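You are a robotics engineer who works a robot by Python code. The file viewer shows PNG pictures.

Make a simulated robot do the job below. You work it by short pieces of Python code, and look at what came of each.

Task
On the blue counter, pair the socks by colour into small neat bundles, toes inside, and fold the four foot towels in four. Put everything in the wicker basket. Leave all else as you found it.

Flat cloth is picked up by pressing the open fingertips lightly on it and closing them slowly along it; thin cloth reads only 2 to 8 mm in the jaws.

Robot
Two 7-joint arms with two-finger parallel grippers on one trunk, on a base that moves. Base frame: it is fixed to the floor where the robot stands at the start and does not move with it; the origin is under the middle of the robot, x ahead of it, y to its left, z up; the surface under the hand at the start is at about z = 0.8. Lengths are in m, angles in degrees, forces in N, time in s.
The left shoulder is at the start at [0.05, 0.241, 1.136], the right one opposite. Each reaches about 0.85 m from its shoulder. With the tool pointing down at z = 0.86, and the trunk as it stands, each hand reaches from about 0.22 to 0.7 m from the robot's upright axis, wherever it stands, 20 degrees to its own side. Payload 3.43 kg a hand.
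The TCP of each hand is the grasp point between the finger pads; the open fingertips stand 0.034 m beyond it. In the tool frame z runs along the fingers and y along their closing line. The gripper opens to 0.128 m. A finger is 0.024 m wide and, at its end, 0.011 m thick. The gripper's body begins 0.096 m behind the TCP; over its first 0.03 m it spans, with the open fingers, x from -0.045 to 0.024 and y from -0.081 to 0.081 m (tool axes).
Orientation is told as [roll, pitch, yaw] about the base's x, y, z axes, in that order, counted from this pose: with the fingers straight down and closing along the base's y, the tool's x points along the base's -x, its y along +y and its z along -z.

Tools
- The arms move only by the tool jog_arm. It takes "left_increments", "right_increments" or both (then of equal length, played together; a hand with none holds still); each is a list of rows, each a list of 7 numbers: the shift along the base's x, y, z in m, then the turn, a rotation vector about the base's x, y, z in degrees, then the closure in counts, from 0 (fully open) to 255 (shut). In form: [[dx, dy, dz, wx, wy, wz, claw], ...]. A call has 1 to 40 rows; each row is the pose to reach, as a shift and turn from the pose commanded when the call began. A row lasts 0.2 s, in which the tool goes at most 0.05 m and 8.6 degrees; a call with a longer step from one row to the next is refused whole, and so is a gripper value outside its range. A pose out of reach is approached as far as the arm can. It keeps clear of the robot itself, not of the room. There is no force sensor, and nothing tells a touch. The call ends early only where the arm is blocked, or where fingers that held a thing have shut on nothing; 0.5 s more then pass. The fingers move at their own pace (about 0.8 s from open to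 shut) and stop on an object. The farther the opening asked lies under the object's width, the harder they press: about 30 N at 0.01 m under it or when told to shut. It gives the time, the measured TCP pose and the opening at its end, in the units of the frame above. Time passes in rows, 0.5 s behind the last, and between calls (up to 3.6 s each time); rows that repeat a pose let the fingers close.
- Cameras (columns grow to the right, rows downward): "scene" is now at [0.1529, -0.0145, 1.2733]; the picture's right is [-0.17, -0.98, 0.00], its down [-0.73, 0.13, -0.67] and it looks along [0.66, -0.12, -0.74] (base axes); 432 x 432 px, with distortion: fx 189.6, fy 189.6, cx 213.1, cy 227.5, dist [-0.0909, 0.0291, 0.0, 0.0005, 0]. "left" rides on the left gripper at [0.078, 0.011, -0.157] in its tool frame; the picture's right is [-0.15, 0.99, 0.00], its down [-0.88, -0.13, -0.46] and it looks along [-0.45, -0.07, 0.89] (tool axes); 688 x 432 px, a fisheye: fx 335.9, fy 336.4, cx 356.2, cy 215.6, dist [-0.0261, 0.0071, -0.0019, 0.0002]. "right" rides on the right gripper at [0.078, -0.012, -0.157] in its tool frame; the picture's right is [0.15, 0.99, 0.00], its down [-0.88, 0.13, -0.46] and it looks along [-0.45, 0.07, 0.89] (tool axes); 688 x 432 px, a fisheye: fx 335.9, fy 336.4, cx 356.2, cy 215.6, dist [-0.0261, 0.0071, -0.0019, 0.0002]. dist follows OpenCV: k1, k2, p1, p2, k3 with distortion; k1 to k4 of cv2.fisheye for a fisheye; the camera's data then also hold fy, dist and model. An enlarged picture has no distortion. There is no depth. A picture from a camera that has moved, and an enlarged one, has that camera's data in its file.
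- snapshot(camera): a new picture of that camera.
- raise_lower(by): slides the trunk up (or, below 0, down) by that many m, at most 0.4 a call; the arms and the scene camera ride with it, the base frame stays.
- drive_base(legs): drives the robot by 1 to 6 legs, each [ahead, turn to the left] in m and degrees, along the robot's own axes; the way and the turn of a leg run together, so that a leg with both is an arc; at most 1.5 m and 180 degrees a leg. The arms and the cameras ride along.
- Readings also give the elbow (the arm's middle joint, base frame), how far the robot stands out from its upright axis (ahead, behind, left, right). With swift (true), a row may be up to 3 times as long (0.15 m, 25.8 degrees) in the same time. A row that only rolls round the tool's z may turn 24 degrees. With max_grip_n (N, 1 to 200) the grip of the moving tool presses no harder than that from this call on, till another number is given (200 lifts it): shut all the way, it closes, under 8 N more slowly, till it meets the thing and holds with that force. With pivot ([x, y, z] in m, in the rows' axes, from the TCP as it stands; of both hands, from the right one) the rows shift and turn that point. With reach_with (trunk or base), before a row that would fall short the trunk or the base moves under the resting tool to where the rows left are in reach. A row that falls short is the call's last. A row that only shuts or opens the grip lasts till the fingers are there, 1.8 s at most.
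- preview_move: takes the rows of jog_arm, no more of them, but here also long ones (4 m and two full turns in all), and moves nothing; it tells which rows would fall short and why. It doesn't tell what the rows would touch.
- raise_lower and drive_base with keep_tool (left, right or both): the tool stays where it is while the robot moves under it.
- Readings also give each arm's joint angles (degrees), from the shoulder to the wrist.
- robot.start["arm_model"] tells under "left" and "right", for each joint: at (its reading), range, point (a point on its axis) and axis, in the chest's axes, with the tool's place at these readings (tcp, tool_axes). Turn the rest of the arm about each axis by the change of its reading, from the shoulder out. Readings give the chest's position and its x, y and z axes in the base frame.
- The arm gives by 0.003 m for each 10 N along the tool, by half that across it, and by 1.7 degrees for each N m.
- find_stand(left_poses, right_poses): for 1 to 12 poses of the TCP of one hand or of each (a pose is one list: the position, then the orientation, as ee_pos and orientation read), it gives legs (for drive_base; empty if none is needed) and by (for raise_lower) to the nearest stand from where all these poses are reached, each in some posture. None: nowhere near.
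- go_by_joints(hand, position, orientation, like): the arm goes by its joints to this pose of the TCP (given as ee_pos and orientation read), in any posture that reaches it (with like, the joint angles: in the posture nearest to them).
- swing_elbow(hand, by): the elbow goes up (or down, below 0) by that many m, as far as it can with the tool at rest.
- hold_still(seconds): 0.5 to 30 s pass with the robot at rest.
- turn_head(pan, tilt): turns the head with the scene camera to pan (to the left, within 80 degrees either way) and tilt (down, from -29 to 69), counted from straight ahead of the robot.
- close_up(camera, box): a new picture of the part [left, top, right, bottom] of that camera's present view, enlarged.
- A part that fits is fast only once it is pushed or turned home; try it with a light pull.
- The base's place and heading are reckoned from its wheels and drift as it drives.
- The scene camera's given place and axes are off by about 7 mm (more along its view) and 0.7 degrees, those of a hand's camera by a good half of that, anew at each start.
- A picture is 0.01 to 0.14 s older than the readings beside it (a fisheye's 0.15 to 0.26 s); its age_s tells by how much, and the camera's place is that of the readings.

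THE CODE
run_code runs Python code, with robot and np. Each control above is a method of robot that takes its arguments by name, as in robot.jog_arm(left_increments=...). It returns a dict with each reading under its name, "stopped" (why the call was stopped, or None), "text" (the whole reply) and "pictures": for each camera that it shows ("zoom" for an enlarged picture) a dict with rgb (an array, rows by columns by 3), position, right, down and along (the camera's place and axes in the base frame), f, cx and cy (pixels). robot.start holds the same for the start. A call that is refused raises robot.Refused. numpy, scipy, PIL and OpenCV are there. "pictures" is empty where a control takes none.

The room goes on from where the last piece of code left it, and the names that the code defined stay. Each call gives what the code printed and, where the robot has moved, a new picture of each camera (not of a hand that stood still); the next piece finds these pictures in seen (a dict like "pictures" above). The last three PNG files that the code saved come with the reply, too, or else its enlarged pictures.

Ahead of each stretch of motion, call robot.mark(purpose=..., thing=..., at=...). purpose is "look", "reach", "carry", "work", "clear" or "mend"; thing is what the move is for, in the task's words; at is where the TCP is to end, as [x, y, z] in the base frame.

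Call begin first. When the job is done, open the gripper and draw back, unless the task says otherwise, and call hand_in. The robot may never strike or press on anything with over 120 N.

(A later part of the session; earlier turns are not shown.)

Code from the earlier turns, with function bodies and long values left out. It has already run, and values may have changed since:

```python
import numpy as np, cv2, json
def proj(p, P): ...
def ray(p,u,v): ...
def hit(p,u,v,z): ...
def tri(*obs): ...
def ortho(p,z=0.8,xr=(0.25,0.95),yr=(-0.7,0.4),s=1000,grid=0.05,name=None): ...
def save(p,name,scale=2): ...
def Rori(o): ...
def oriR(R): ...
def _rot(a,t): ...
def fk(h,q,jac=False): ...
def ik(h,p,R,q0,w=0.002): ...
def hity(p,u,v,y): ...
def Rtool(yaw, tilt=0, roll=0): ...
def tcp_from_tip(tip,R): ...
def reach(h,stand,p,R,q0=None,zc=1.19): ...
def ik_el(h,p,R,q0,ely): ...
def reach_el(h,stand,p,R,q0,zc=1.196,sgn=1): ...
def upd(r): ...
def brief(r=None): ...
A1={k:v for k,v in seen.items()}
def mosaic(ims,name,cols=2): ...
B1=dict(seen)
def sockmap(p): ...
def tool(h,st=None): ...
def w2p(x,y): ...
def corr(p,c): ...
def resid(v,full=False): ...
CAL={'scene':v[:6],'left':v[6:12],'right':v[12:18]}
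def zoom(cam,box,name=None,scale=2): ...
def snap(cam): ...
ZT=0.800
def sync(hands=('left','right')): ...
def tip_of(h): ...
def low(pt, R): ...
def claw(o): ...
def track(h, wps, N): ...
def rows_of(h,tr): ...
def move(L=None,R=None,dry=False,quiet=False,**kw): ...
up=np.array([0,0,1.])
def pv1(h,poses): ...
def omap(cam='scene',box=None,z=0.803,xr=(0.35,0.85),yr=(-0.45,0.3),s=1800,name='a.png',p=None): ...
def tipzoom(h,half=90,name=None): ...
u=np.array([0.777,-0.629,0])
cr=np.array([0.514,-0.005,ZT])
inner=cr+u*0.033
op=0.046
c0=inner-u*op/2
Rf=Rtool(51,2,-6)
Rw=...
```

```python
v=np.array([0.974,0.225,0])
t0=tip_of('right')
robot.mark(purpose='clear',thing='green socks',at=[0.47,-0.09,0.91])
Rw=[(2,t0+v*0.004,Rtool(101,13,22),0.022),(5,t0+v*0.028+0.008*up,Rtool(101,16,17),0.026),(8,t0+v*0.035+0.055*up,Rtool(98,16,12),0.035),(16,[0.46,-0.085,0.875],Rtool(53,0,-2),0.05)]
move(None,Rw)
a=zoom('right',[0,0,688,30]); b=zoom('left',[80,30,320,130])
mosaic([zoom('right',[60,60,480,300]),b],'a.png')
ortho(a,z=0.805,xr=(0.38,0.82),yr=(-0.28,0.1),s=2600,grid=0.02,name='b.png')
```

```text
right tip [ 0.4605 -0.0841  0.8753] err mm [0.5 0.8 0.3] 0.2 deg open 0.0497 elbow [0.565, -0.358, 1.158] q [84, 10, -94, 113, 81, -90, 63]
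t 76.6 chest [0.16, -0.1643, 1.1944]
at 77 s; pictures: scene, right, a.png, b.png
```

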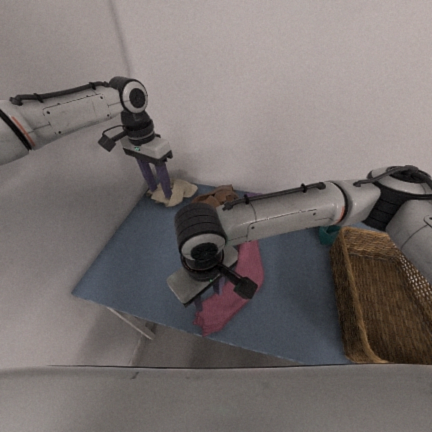

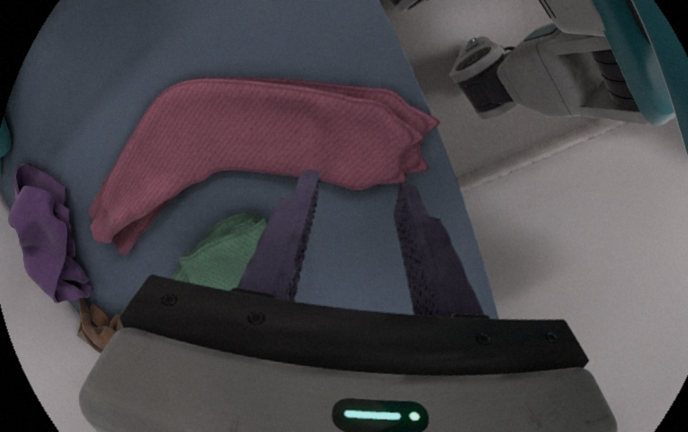

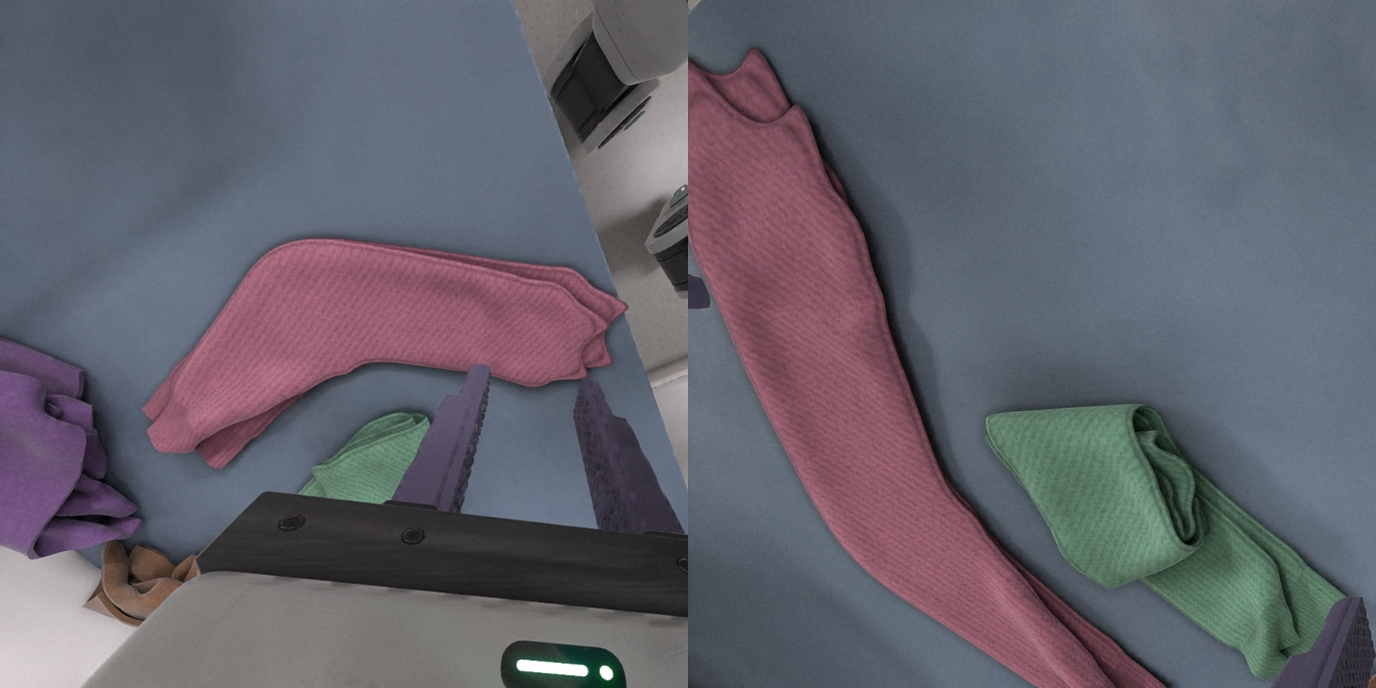

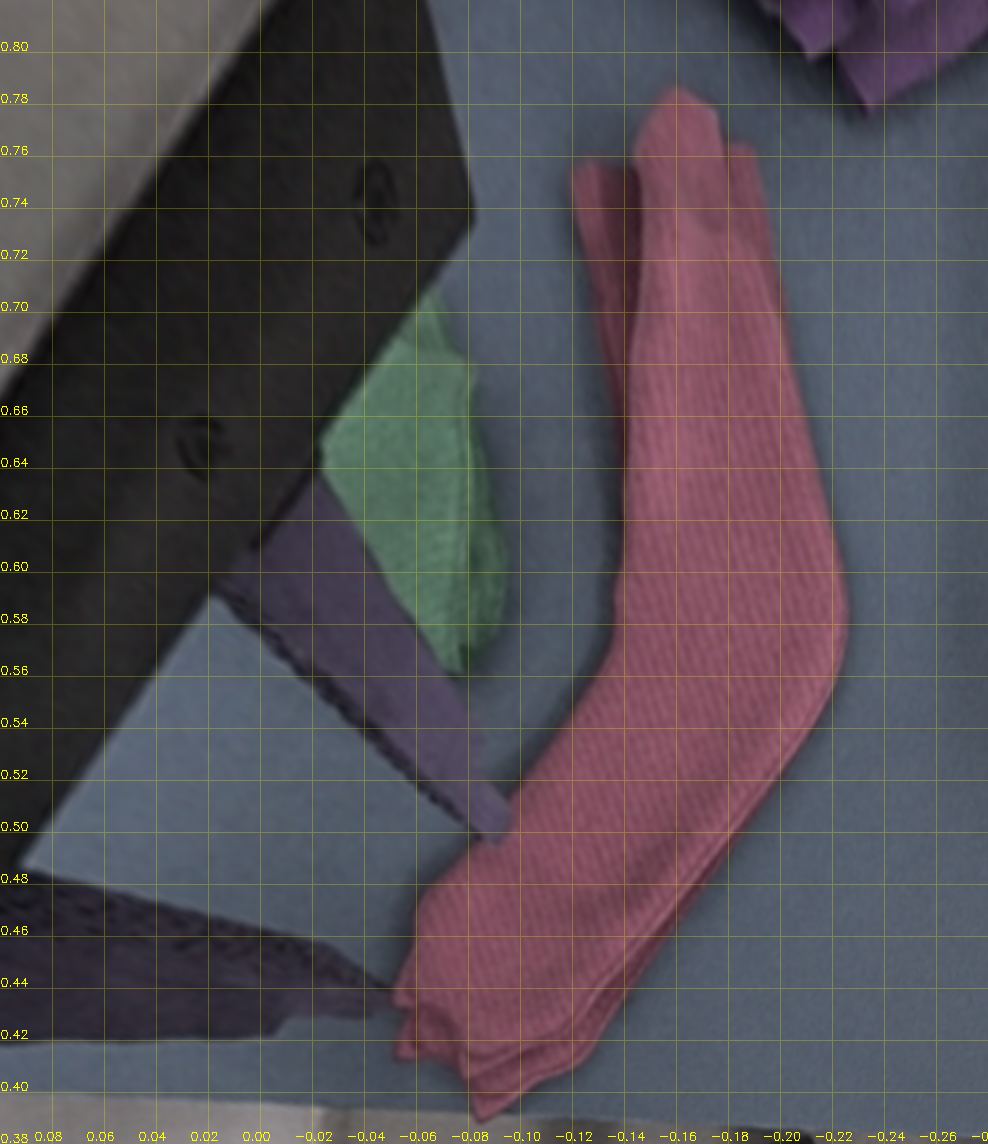

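```python
u=np.array([0.82,-0.572,0]); yw=55
inner=np.array([0.453,-0.103,ZT]); op=0.058; c0=inner-u*op/2; Rf=Rtool(yw,1,-2.5)
robot.mark(purpose='reach',thing='toes of the pink socks',at=(inner+0.036*up).tolist())
Rw=[(4,c0+0.025*up,Rf,op),(7,c0+0.0006*up,None,None),(8,None,None,None),(16,inner-u*0.003+0.0014*up,None,0.0),(18,None,None,None)]
move(None,Rw)
mosaic([tipzoom('right'),zoom('left',[20,0,220,60])],'a.png')
```

```text
right tip [ 0.4504 -0.0996  0.8037] err mm [-0.3  1.6  2.3] 0.3 deg open 0.0061 elbow [0.56, -0.366, 1.125] q [78, 11, -103, 114, 70, -83, 64]
t 80.3 chest [0.1597, -0.1642, 1.195]
at 80 s; pictures: scene, right, a.png
```

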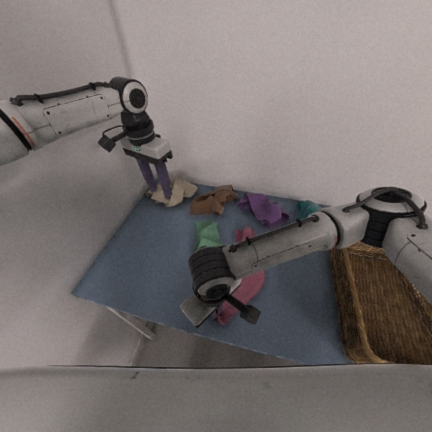

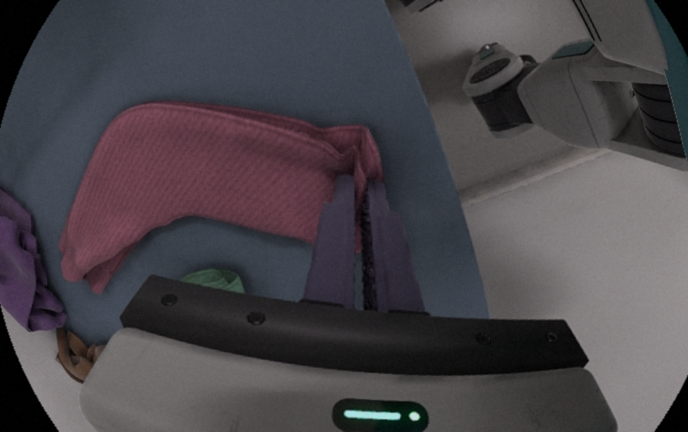

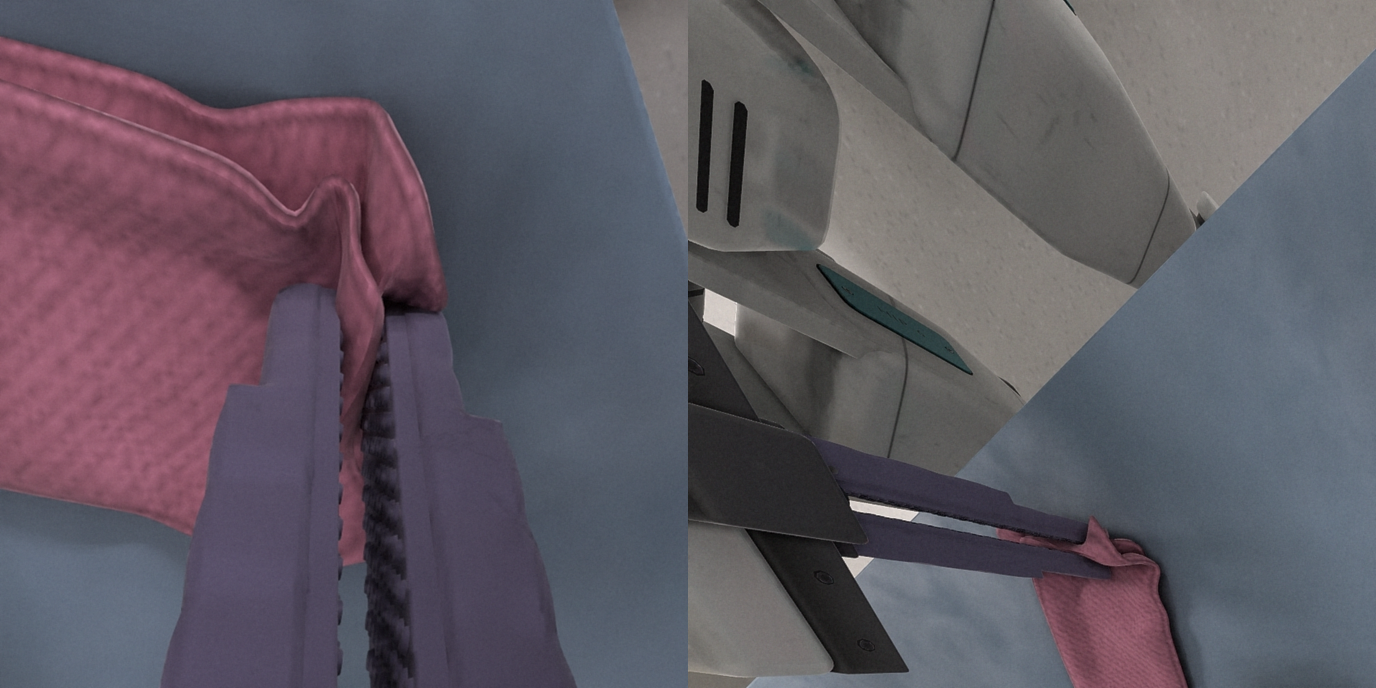

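```python
g=np.array([0.451,-0.101,ZT])
robot.mark(purpose='work',thing='fold the pink toes in',at=(g+u*0.12+0.04*up).tolist())
t0=g+u*0.096+0.018*up
Rw=[(3,g+u*0.012+0.035*up,Rtool(yw,0,8),None),(6,g+u*0.05+0.055*up,Rtool(yw,0,25),None),(9,g+u*0.085+0.038*up,Rtool(yw,0,40),None),(12,t0,Rtool(yw,0,45),None),(13,None,None,None),
    (15,t0+u*0.006,None,0.02),(17,t0+u*0.018+0.006*up,None,0.028),(20,t0+u*0.042+0.04*up,Rtool(yw,0,35),0.035),(26,g+u*0.07+0.07*up,Rtool(yw,0,0),0.046)]
move(None,Rw)
a=zoom('right',[220,20,500,300]); b=zoom('left',[20,0,220,100])
mosaic([a,b],'a.png')
ortho(a,z=0.808,xr=(0.42,0.68),yr=(-0.27,-0.03),s=4000,grid=0.02,name='b.png')
```

```text
right tip [ 0.5088 -0.1394  0.8706] err mm [0.3 1.5 0.6] 0.2 deg open 0.0468 elbow [0.565, -0.434, 1.168] q [85, 24, -96, 116, 82, -85, 50]
t 86.3 chest [0.1599, -0.1641, 1.1955]
at 86 s; pictures: scene, right, a.png, b.png
```

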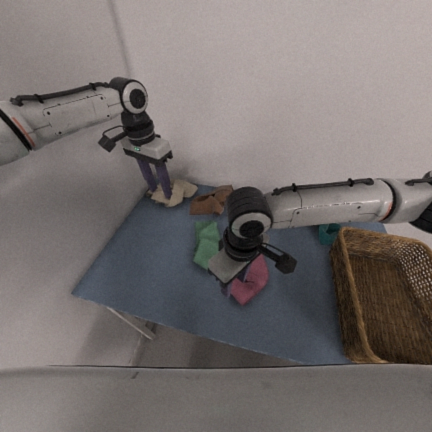

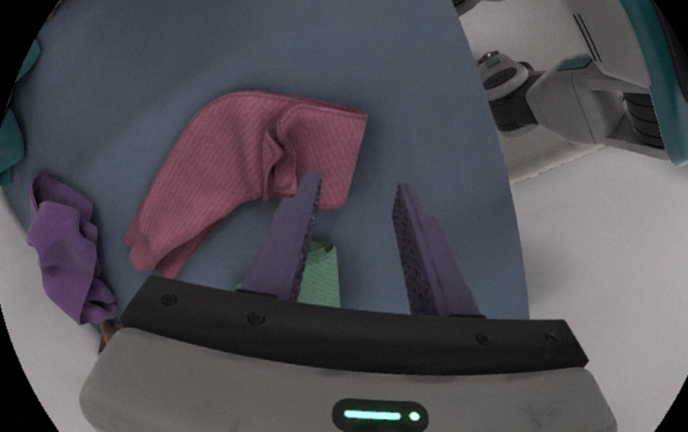

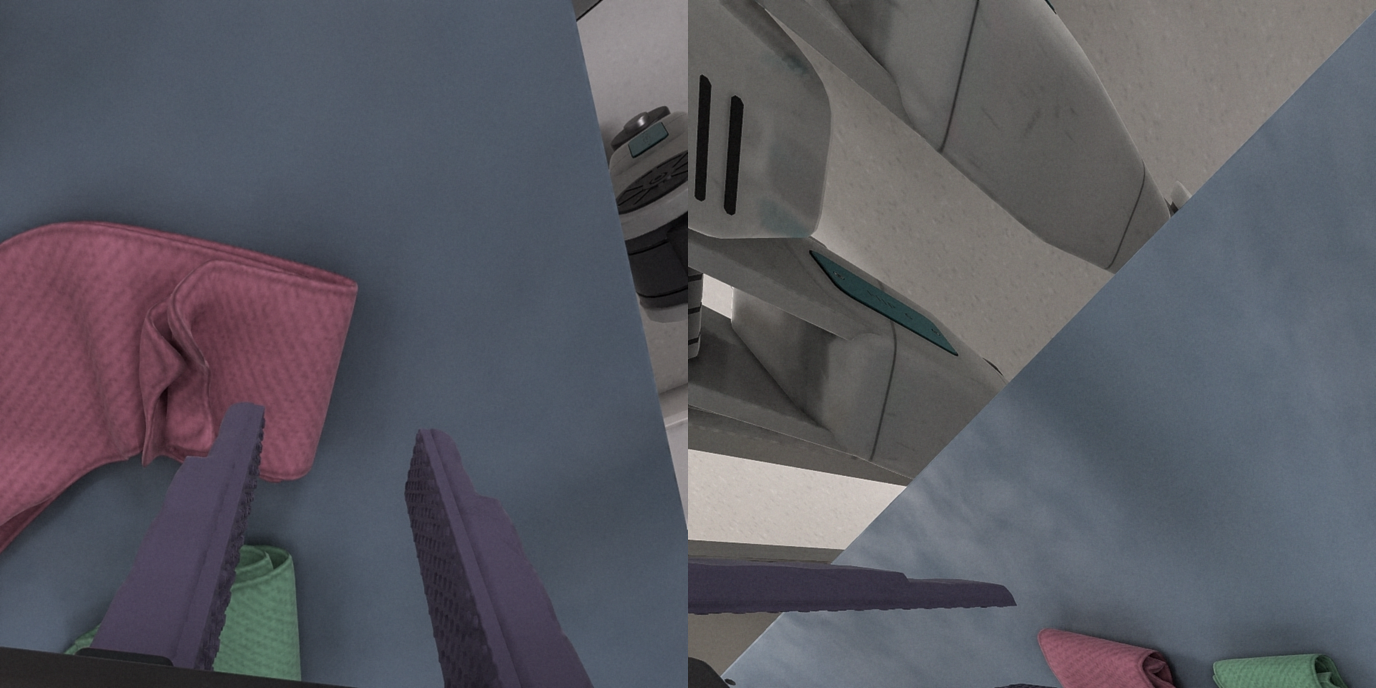

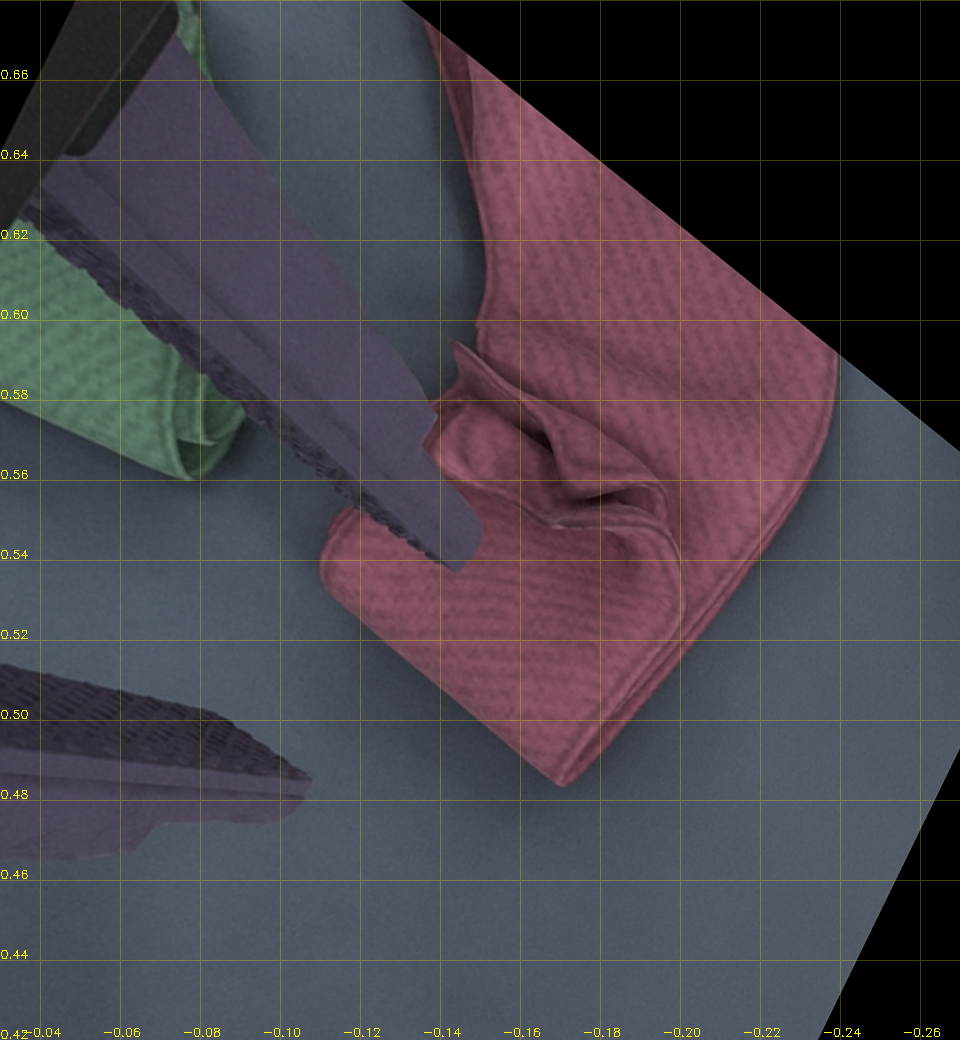

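```python
u=np.array([0.777,-0.629,0])
cr=np.array([0.509,-0.141,ZT]); inner=cr+u*0.032; op=0.046; c0=inner-u*op/2
Rf=Rtool(51,1,-6)
robot.mark(purpose='reach',thing='folded end of the pink socks',at=(inner+0.04*up).tolist())
Rw=[(4,c0+0.028*up,Rf,op),(7,c0+0.004*up,None,None),(8,None,None,None),(14,inner-u*0.006+0.0055*up,None,0.0),(16,None,None,None)]
move(None,Rw)
tipzoom('right',110,None); save(tipzoom('right',110),'a.png',1)
print(pv1('right',[([0.59,-0.17,0.87],Rtool(75,4,15)),([0.645,-0.184,0.826],Rtool(101,6,32))])[:120])
```

```text
right tip [ 0.5288 -0.1551  0.8073] err mm [-0.6  2.3  1.8] 0.3 deg open 0.0086 elbow [0.562, -0.428, 1.143] q [81, 22, -104, 113, 70, -82, 55]
t 89.5 chest [0.1596, -0.1642, 1.1952]
every row is in reach
at 90 s; pictures: scene, right, a.png
```

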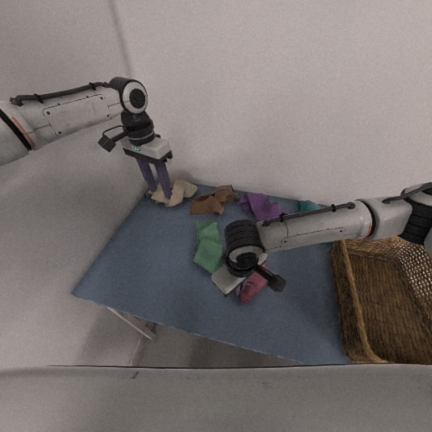

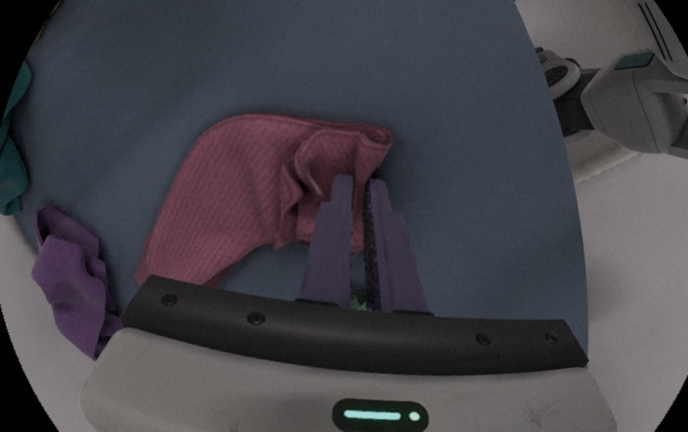

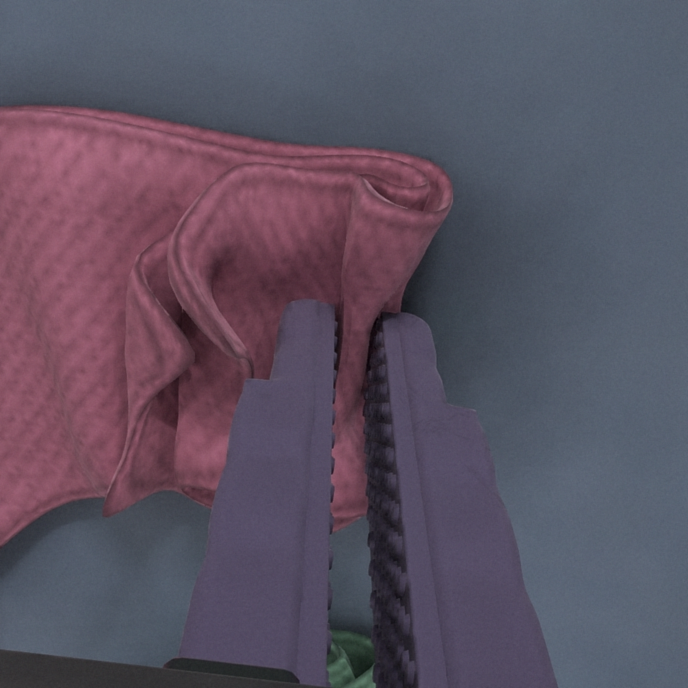

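```python
robot.mark(purpose='work',thing='roll the pink socks over the heel',at=[0.66,-0.185,0.855])
t0=np.array([0.645,-0.184,0.826])
Rw=[(3,[0.538,-0.16,0.84],Rtool(57,1,1),None),(7,[0.584,-0.171,0.868],Rtool(77,3,15),None),(10,[0.63,-0.181,0.853],Rtool(94,5,26),None),(13,t0,Rtool(101,6,32),None),(14,None,None,None),
    (16,t0+v*0.004,Rtool(101,6,31),0.022),(19,t0+v*0.028+0.008*up,Rtool(101,7,25),0.026),(22,t0+v*0.045+0.05*up,Rtool(101,6,15),0.035),(26,[0.74,-0.165,0.88],Rtool(100,3,0),0.045)]
move(None,Rw)
a=zoom('right',[220,20,560,320]); b=zoom('left',[40,40,260,230])
mosaic([a,b],'a.png')
ortho(a,z=0.805,xr=(0.54,0.82),yr=(-0.27,-0.03),s=4000,grid=0.02,name='b.png')
```

```text
right tip [ 0.7402 -0.1632  0.8801] err mm [0.3 1.9 0.1] 0.2 deg open 0.0454 elbow [0.567, -0.419, 1.179] q [87, 21, -94, 67, 91, -82, -43]
t 95.3 chest [0.1601, -0.1641, 1.1969]
at 95 s; pictures: scene, right, a.png, b.png
```

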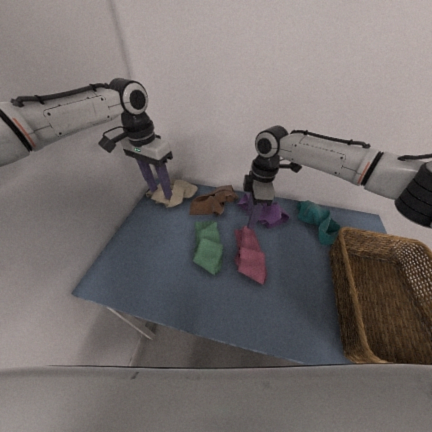

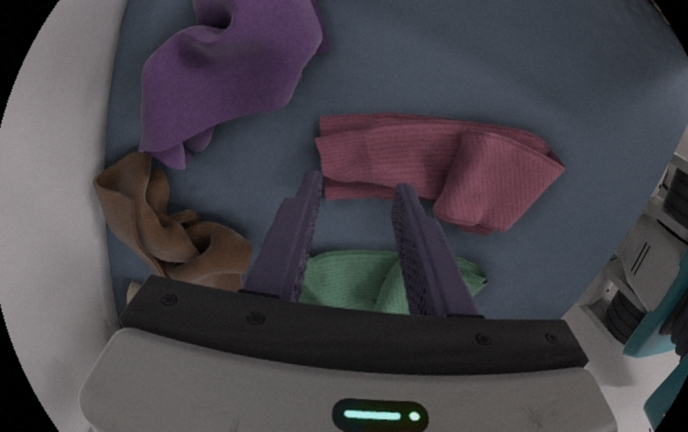

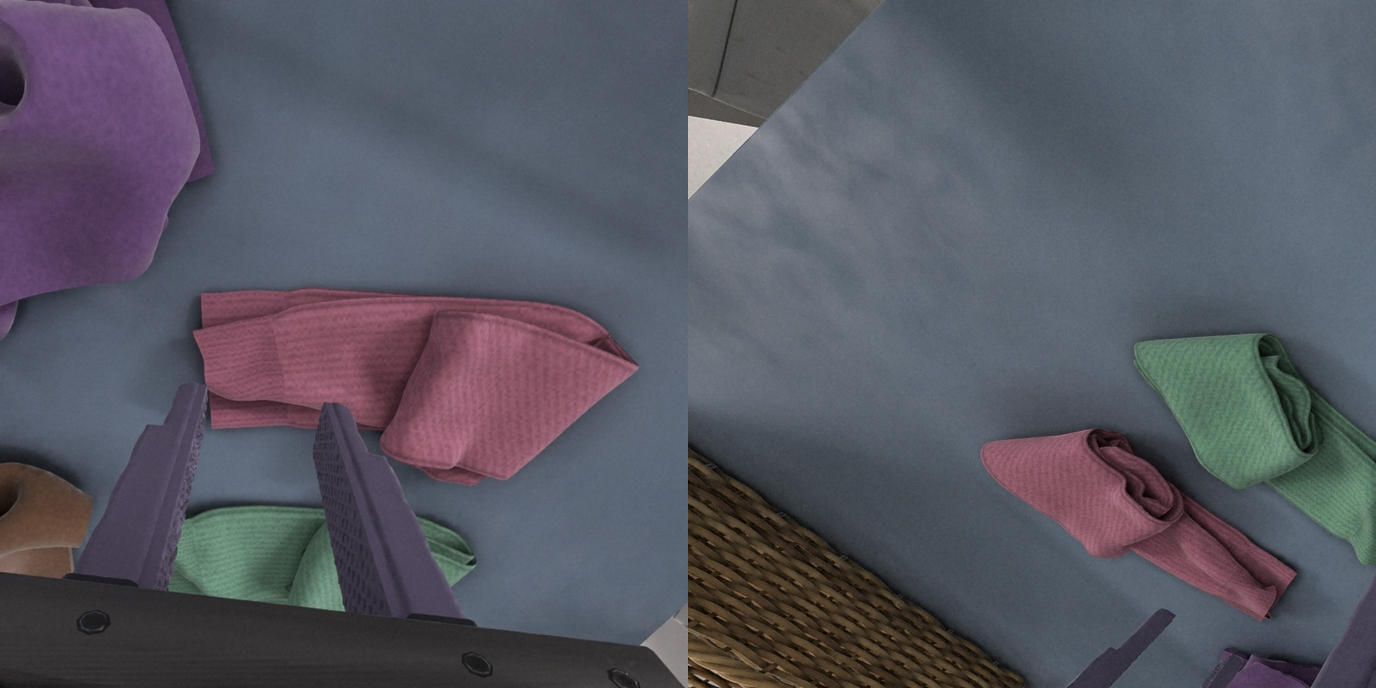

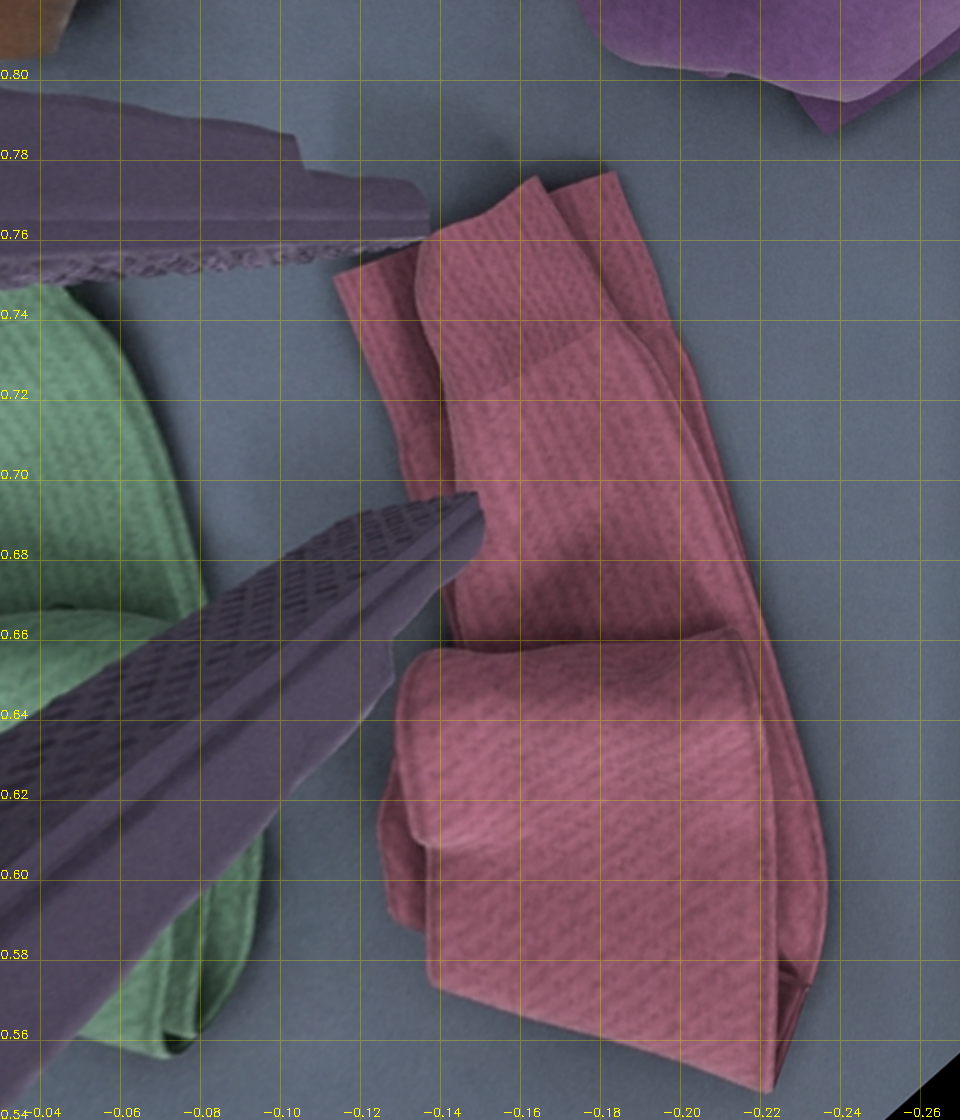

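```python
def zoom_at(cam,X,half):
    q=snap(cam); u_,v_=proj(q,np.asarray(X,float)); H,W=q['rgb'].shape[:2]
    return zoom(cam,[int(max(0,u_-half)),int(max(0,v_-half)),int(min(W,u_+half)),int(min(H,v_+half))])
def big(p,n=688): return cv2.resize(p['rgb'],(n,n),interpolation=cv2.INTER_CUBIC)
za=zoom_at('left',[0.63,-0.15,0.815],45); zb=zoom_at('left',[0.64,-0.03,0.815],55); zc=zoom_at('scene',[0.65,-0.17,0.815],36); zd=zoom_at('scene',[0.66,-0.04,0.815],36)
mosaic([big(za),big(zb),big(zc),big(zd)],'a.png')
```

```text
at 95 s; pictures: a.png
```

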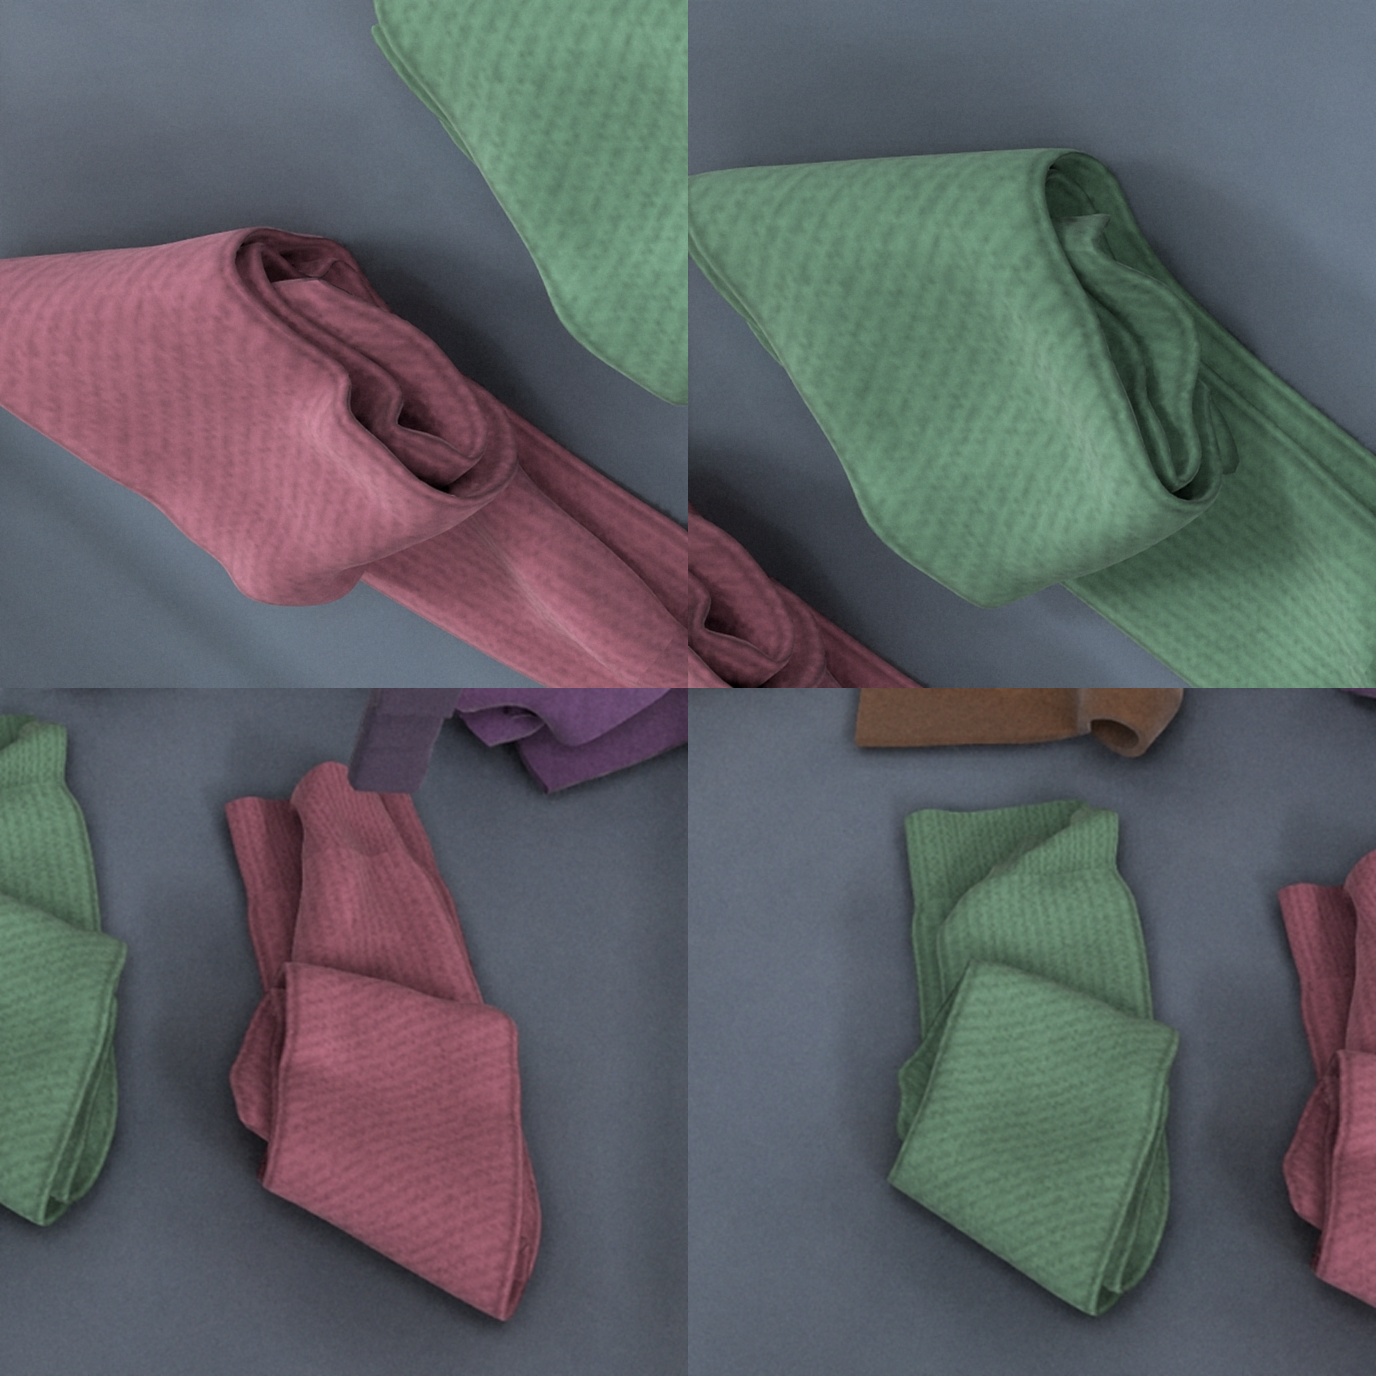

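```python
v=np.array([np.cos(np.radians(18)),np.sin(np.radians(18)),0])
ce=np.array([0.766,-0.153,ZT]); inner=ce-v*0.035; op=0.043; c0=inner+v*op/2; Rf=Rtool(108,1,4)
robot.mark(purpose='reach',thing='cuffs of the pink socks',at=(inner+0.037*up).tolist())
Rw=[(4,c0+0.028*up,Rf,op),(7,c0+0.0012*up,None,None),(8,None,None,None),(14,inner+v*0.003+0.002*up,None,0.0),(16,None,None,None)]
move(None,Rw)
mosaic([tipzoom('right',110),zoom_at('left',[0.72,-0.16,0.815],60)],'a.png')
print(pv1('right',[([0.69,-0.168,0.87],Rtool(103,0,-20)),([0.622,-0.172,0.84],Rtool(97,0,-45)),([0.58,-0.172,0.86],Rtool(97,0,-45))])[:120])
```

```text
right tip [ 0.7366 -0.1608  0.8053] err mm [0.9 1.8 3.3] 0.4 deg open 0.0086 elbow [0.564, -0.383, 1.142] q [80, 14, -97, 55, 91, -79, -56]
t 98.5 chest [0.1596, -0.1641, 1.1957]
every row is in reach
at 99 s; pictures: scene, right, a.png
```

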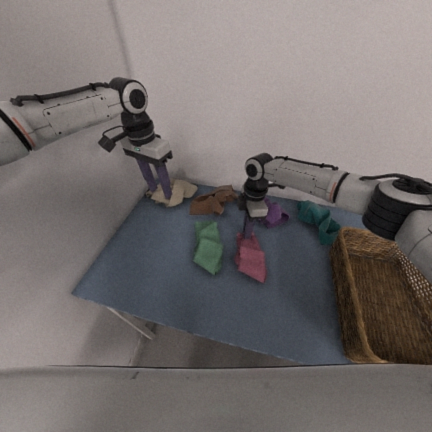

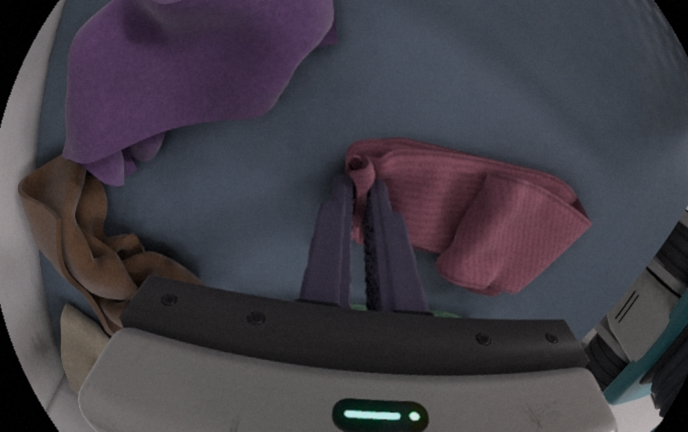

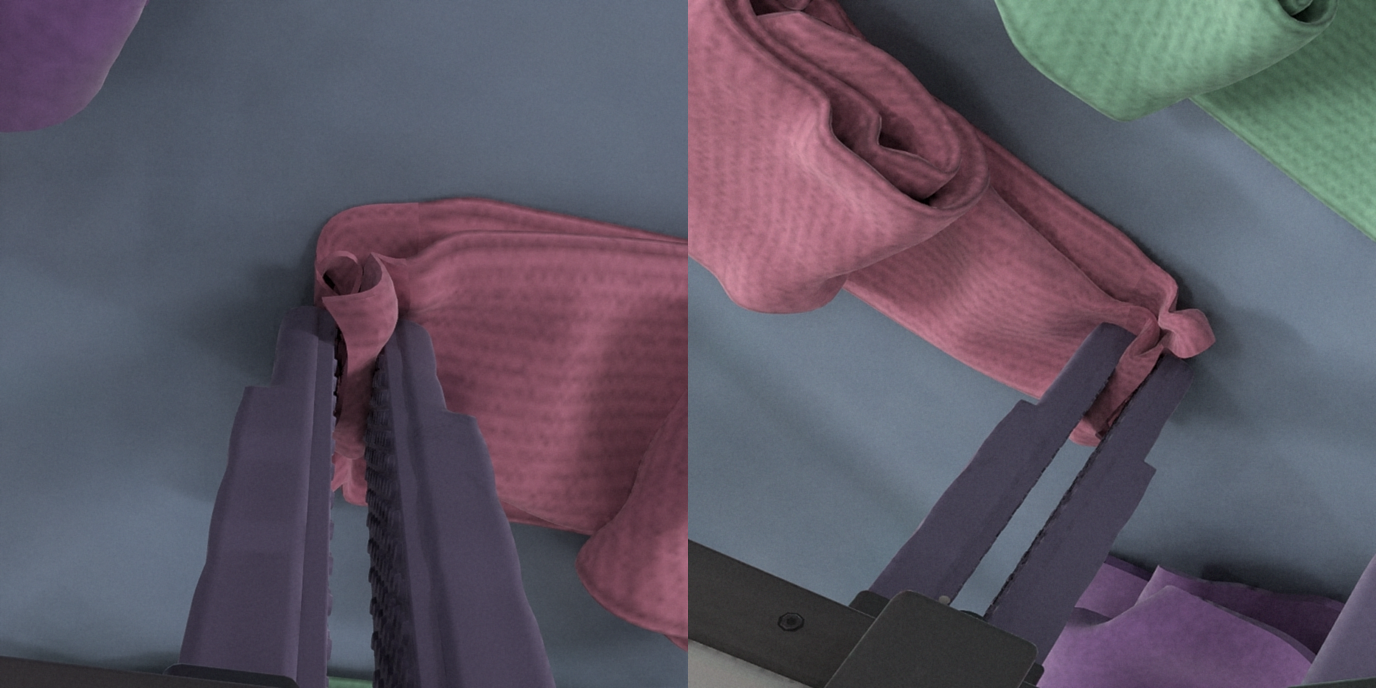

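```python
robot.mark(purpose='work',thing='wrap the pink cuffs over the roll',at=[0.595,-0.176,0.862])
Rw=[(3,[0.722,-0.165,0.84],Rtool(106,0,-7),None),(6,[0.68,-0.171,0.864],Rtool(102,0,-24),None),(9,[0.638,-0.173,0.853],Rtool(98,0,-40),None),(12,[0.617,-0.173,0.838],Rtool(96,0,-46),None)]
move(None,Rw)
mosaic([tipzoom('right',110),zoom_at('left',[0.63,-0.16,0.825],50)],'a.png')
```

```text
right tip [ 0.6165 -0.1721  0.8381] err mm [-0.5  1.   0.1] 0.1 deg open 0.0043 elbow [0.555, -0.445, 1.121] q [77, 25, -116, 127, 20, -95, 29]
t 101.4 chest [0.16, -0.1642, 1.1953]
at 101 s; pictures: scene, right, a.png
```

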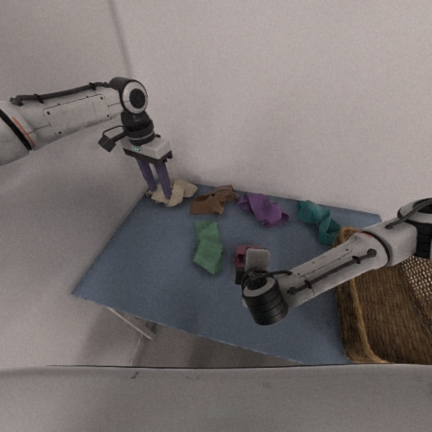

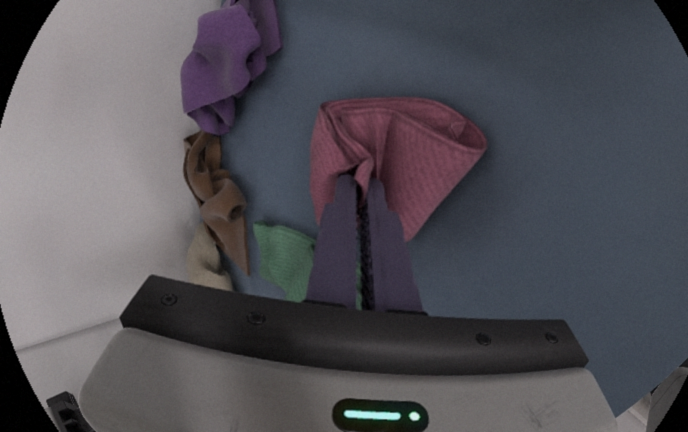

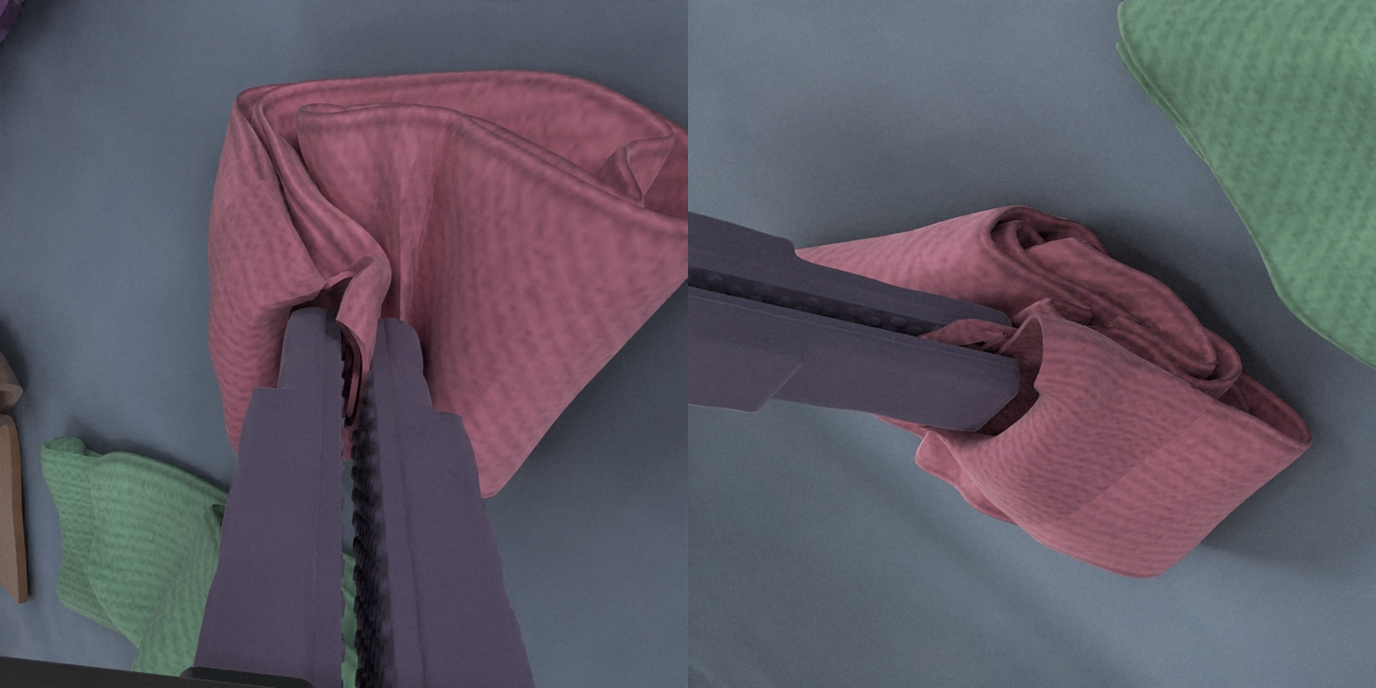

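```python
t0=tip_of('right'); w=np.array([-1,0,0.])
robot.mark(purpose='clear',thing='pink bundle',at=[0.585,-0.19,0.93])
Rw=[(2,t0+w*0.004,None,0.018),(5,t0+w*0.028-0.001*up,None,0.022),(8,t0+w*0.05+0.035*up,Rtool(90,0,-38),0.04),(14,[0.585,-0.19,0.895],Rtool(55,0,-8),0.09)]
move(None,Rw)
mosaic([zoom_at('right',[0.62,-0.18,0.82],100),zoom_at('left',[0.63,-0.16,0.825],50)],'a.png')
```

```text
right tip [ 0.5847 -0.1886  0.8954] err mm [-0.2  1.5  0.4] 0.1 deg open 0.0904 elbow [0.556, -0.467, 1.151] q [80, 30, -86, 112, 76, -98, 39]
t 104.7 chest [0.16, -0.1642, 1.1963]
at 105 s; pictures: scene, right, a.png
```

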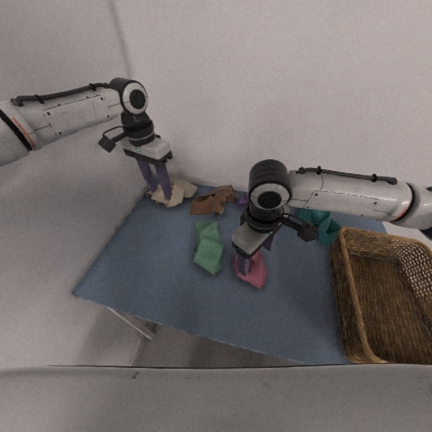

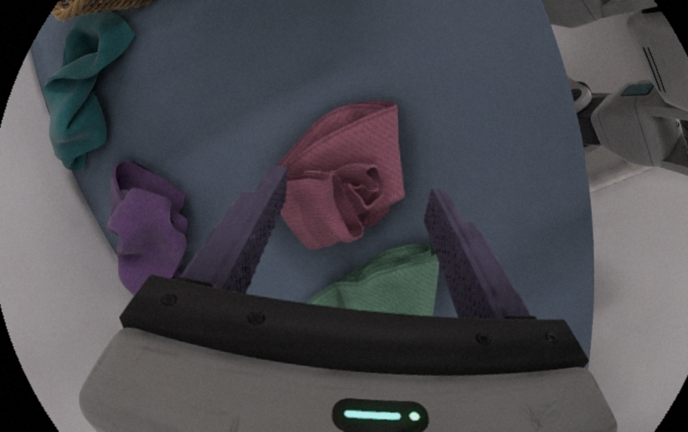

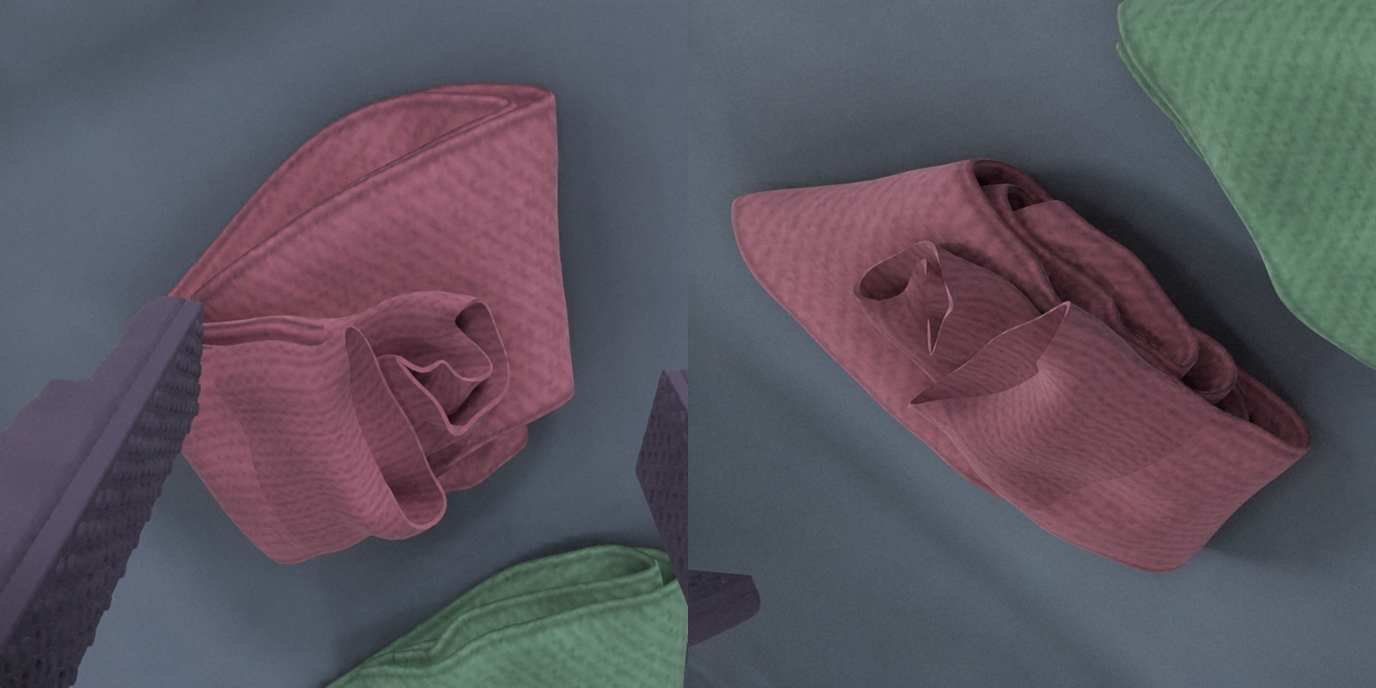

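```python
a=zoom_at('right',[0.62,-0.18,0.82],110)
ortho(a,z=0.815,xr=(0.52,0.72),yr=(-0.28,-0.08),s=4000,grid=0.02,name='a.png')
zb=zoom('scene',[310,215,432,375]); save(zb,'b.png',2)
S0=corr(A1['scene'],CAL['scene']); S1=corr(B1['scene'],CAL['scene'])
mosaic([ortho(S1,z=0.806,xr=(0.3,0.85),yr=(-0.85,-0.35),s=1300),ortho(S1,z=0.91,xr=(0.3,0.85),yr=(-0.85,-0.35),s=1300),ortho(S0,z=0.806,xr=(0.3,0.85),yr=(-0.85,-0.35),s=1300),ortho(S0,z=0.91,xr=(0.3,0.85),yr=(-0.85,-0.35),s=1300)],'c.png')
```

```text
at 105 s; pictures: a.png, b.png, c.png
```

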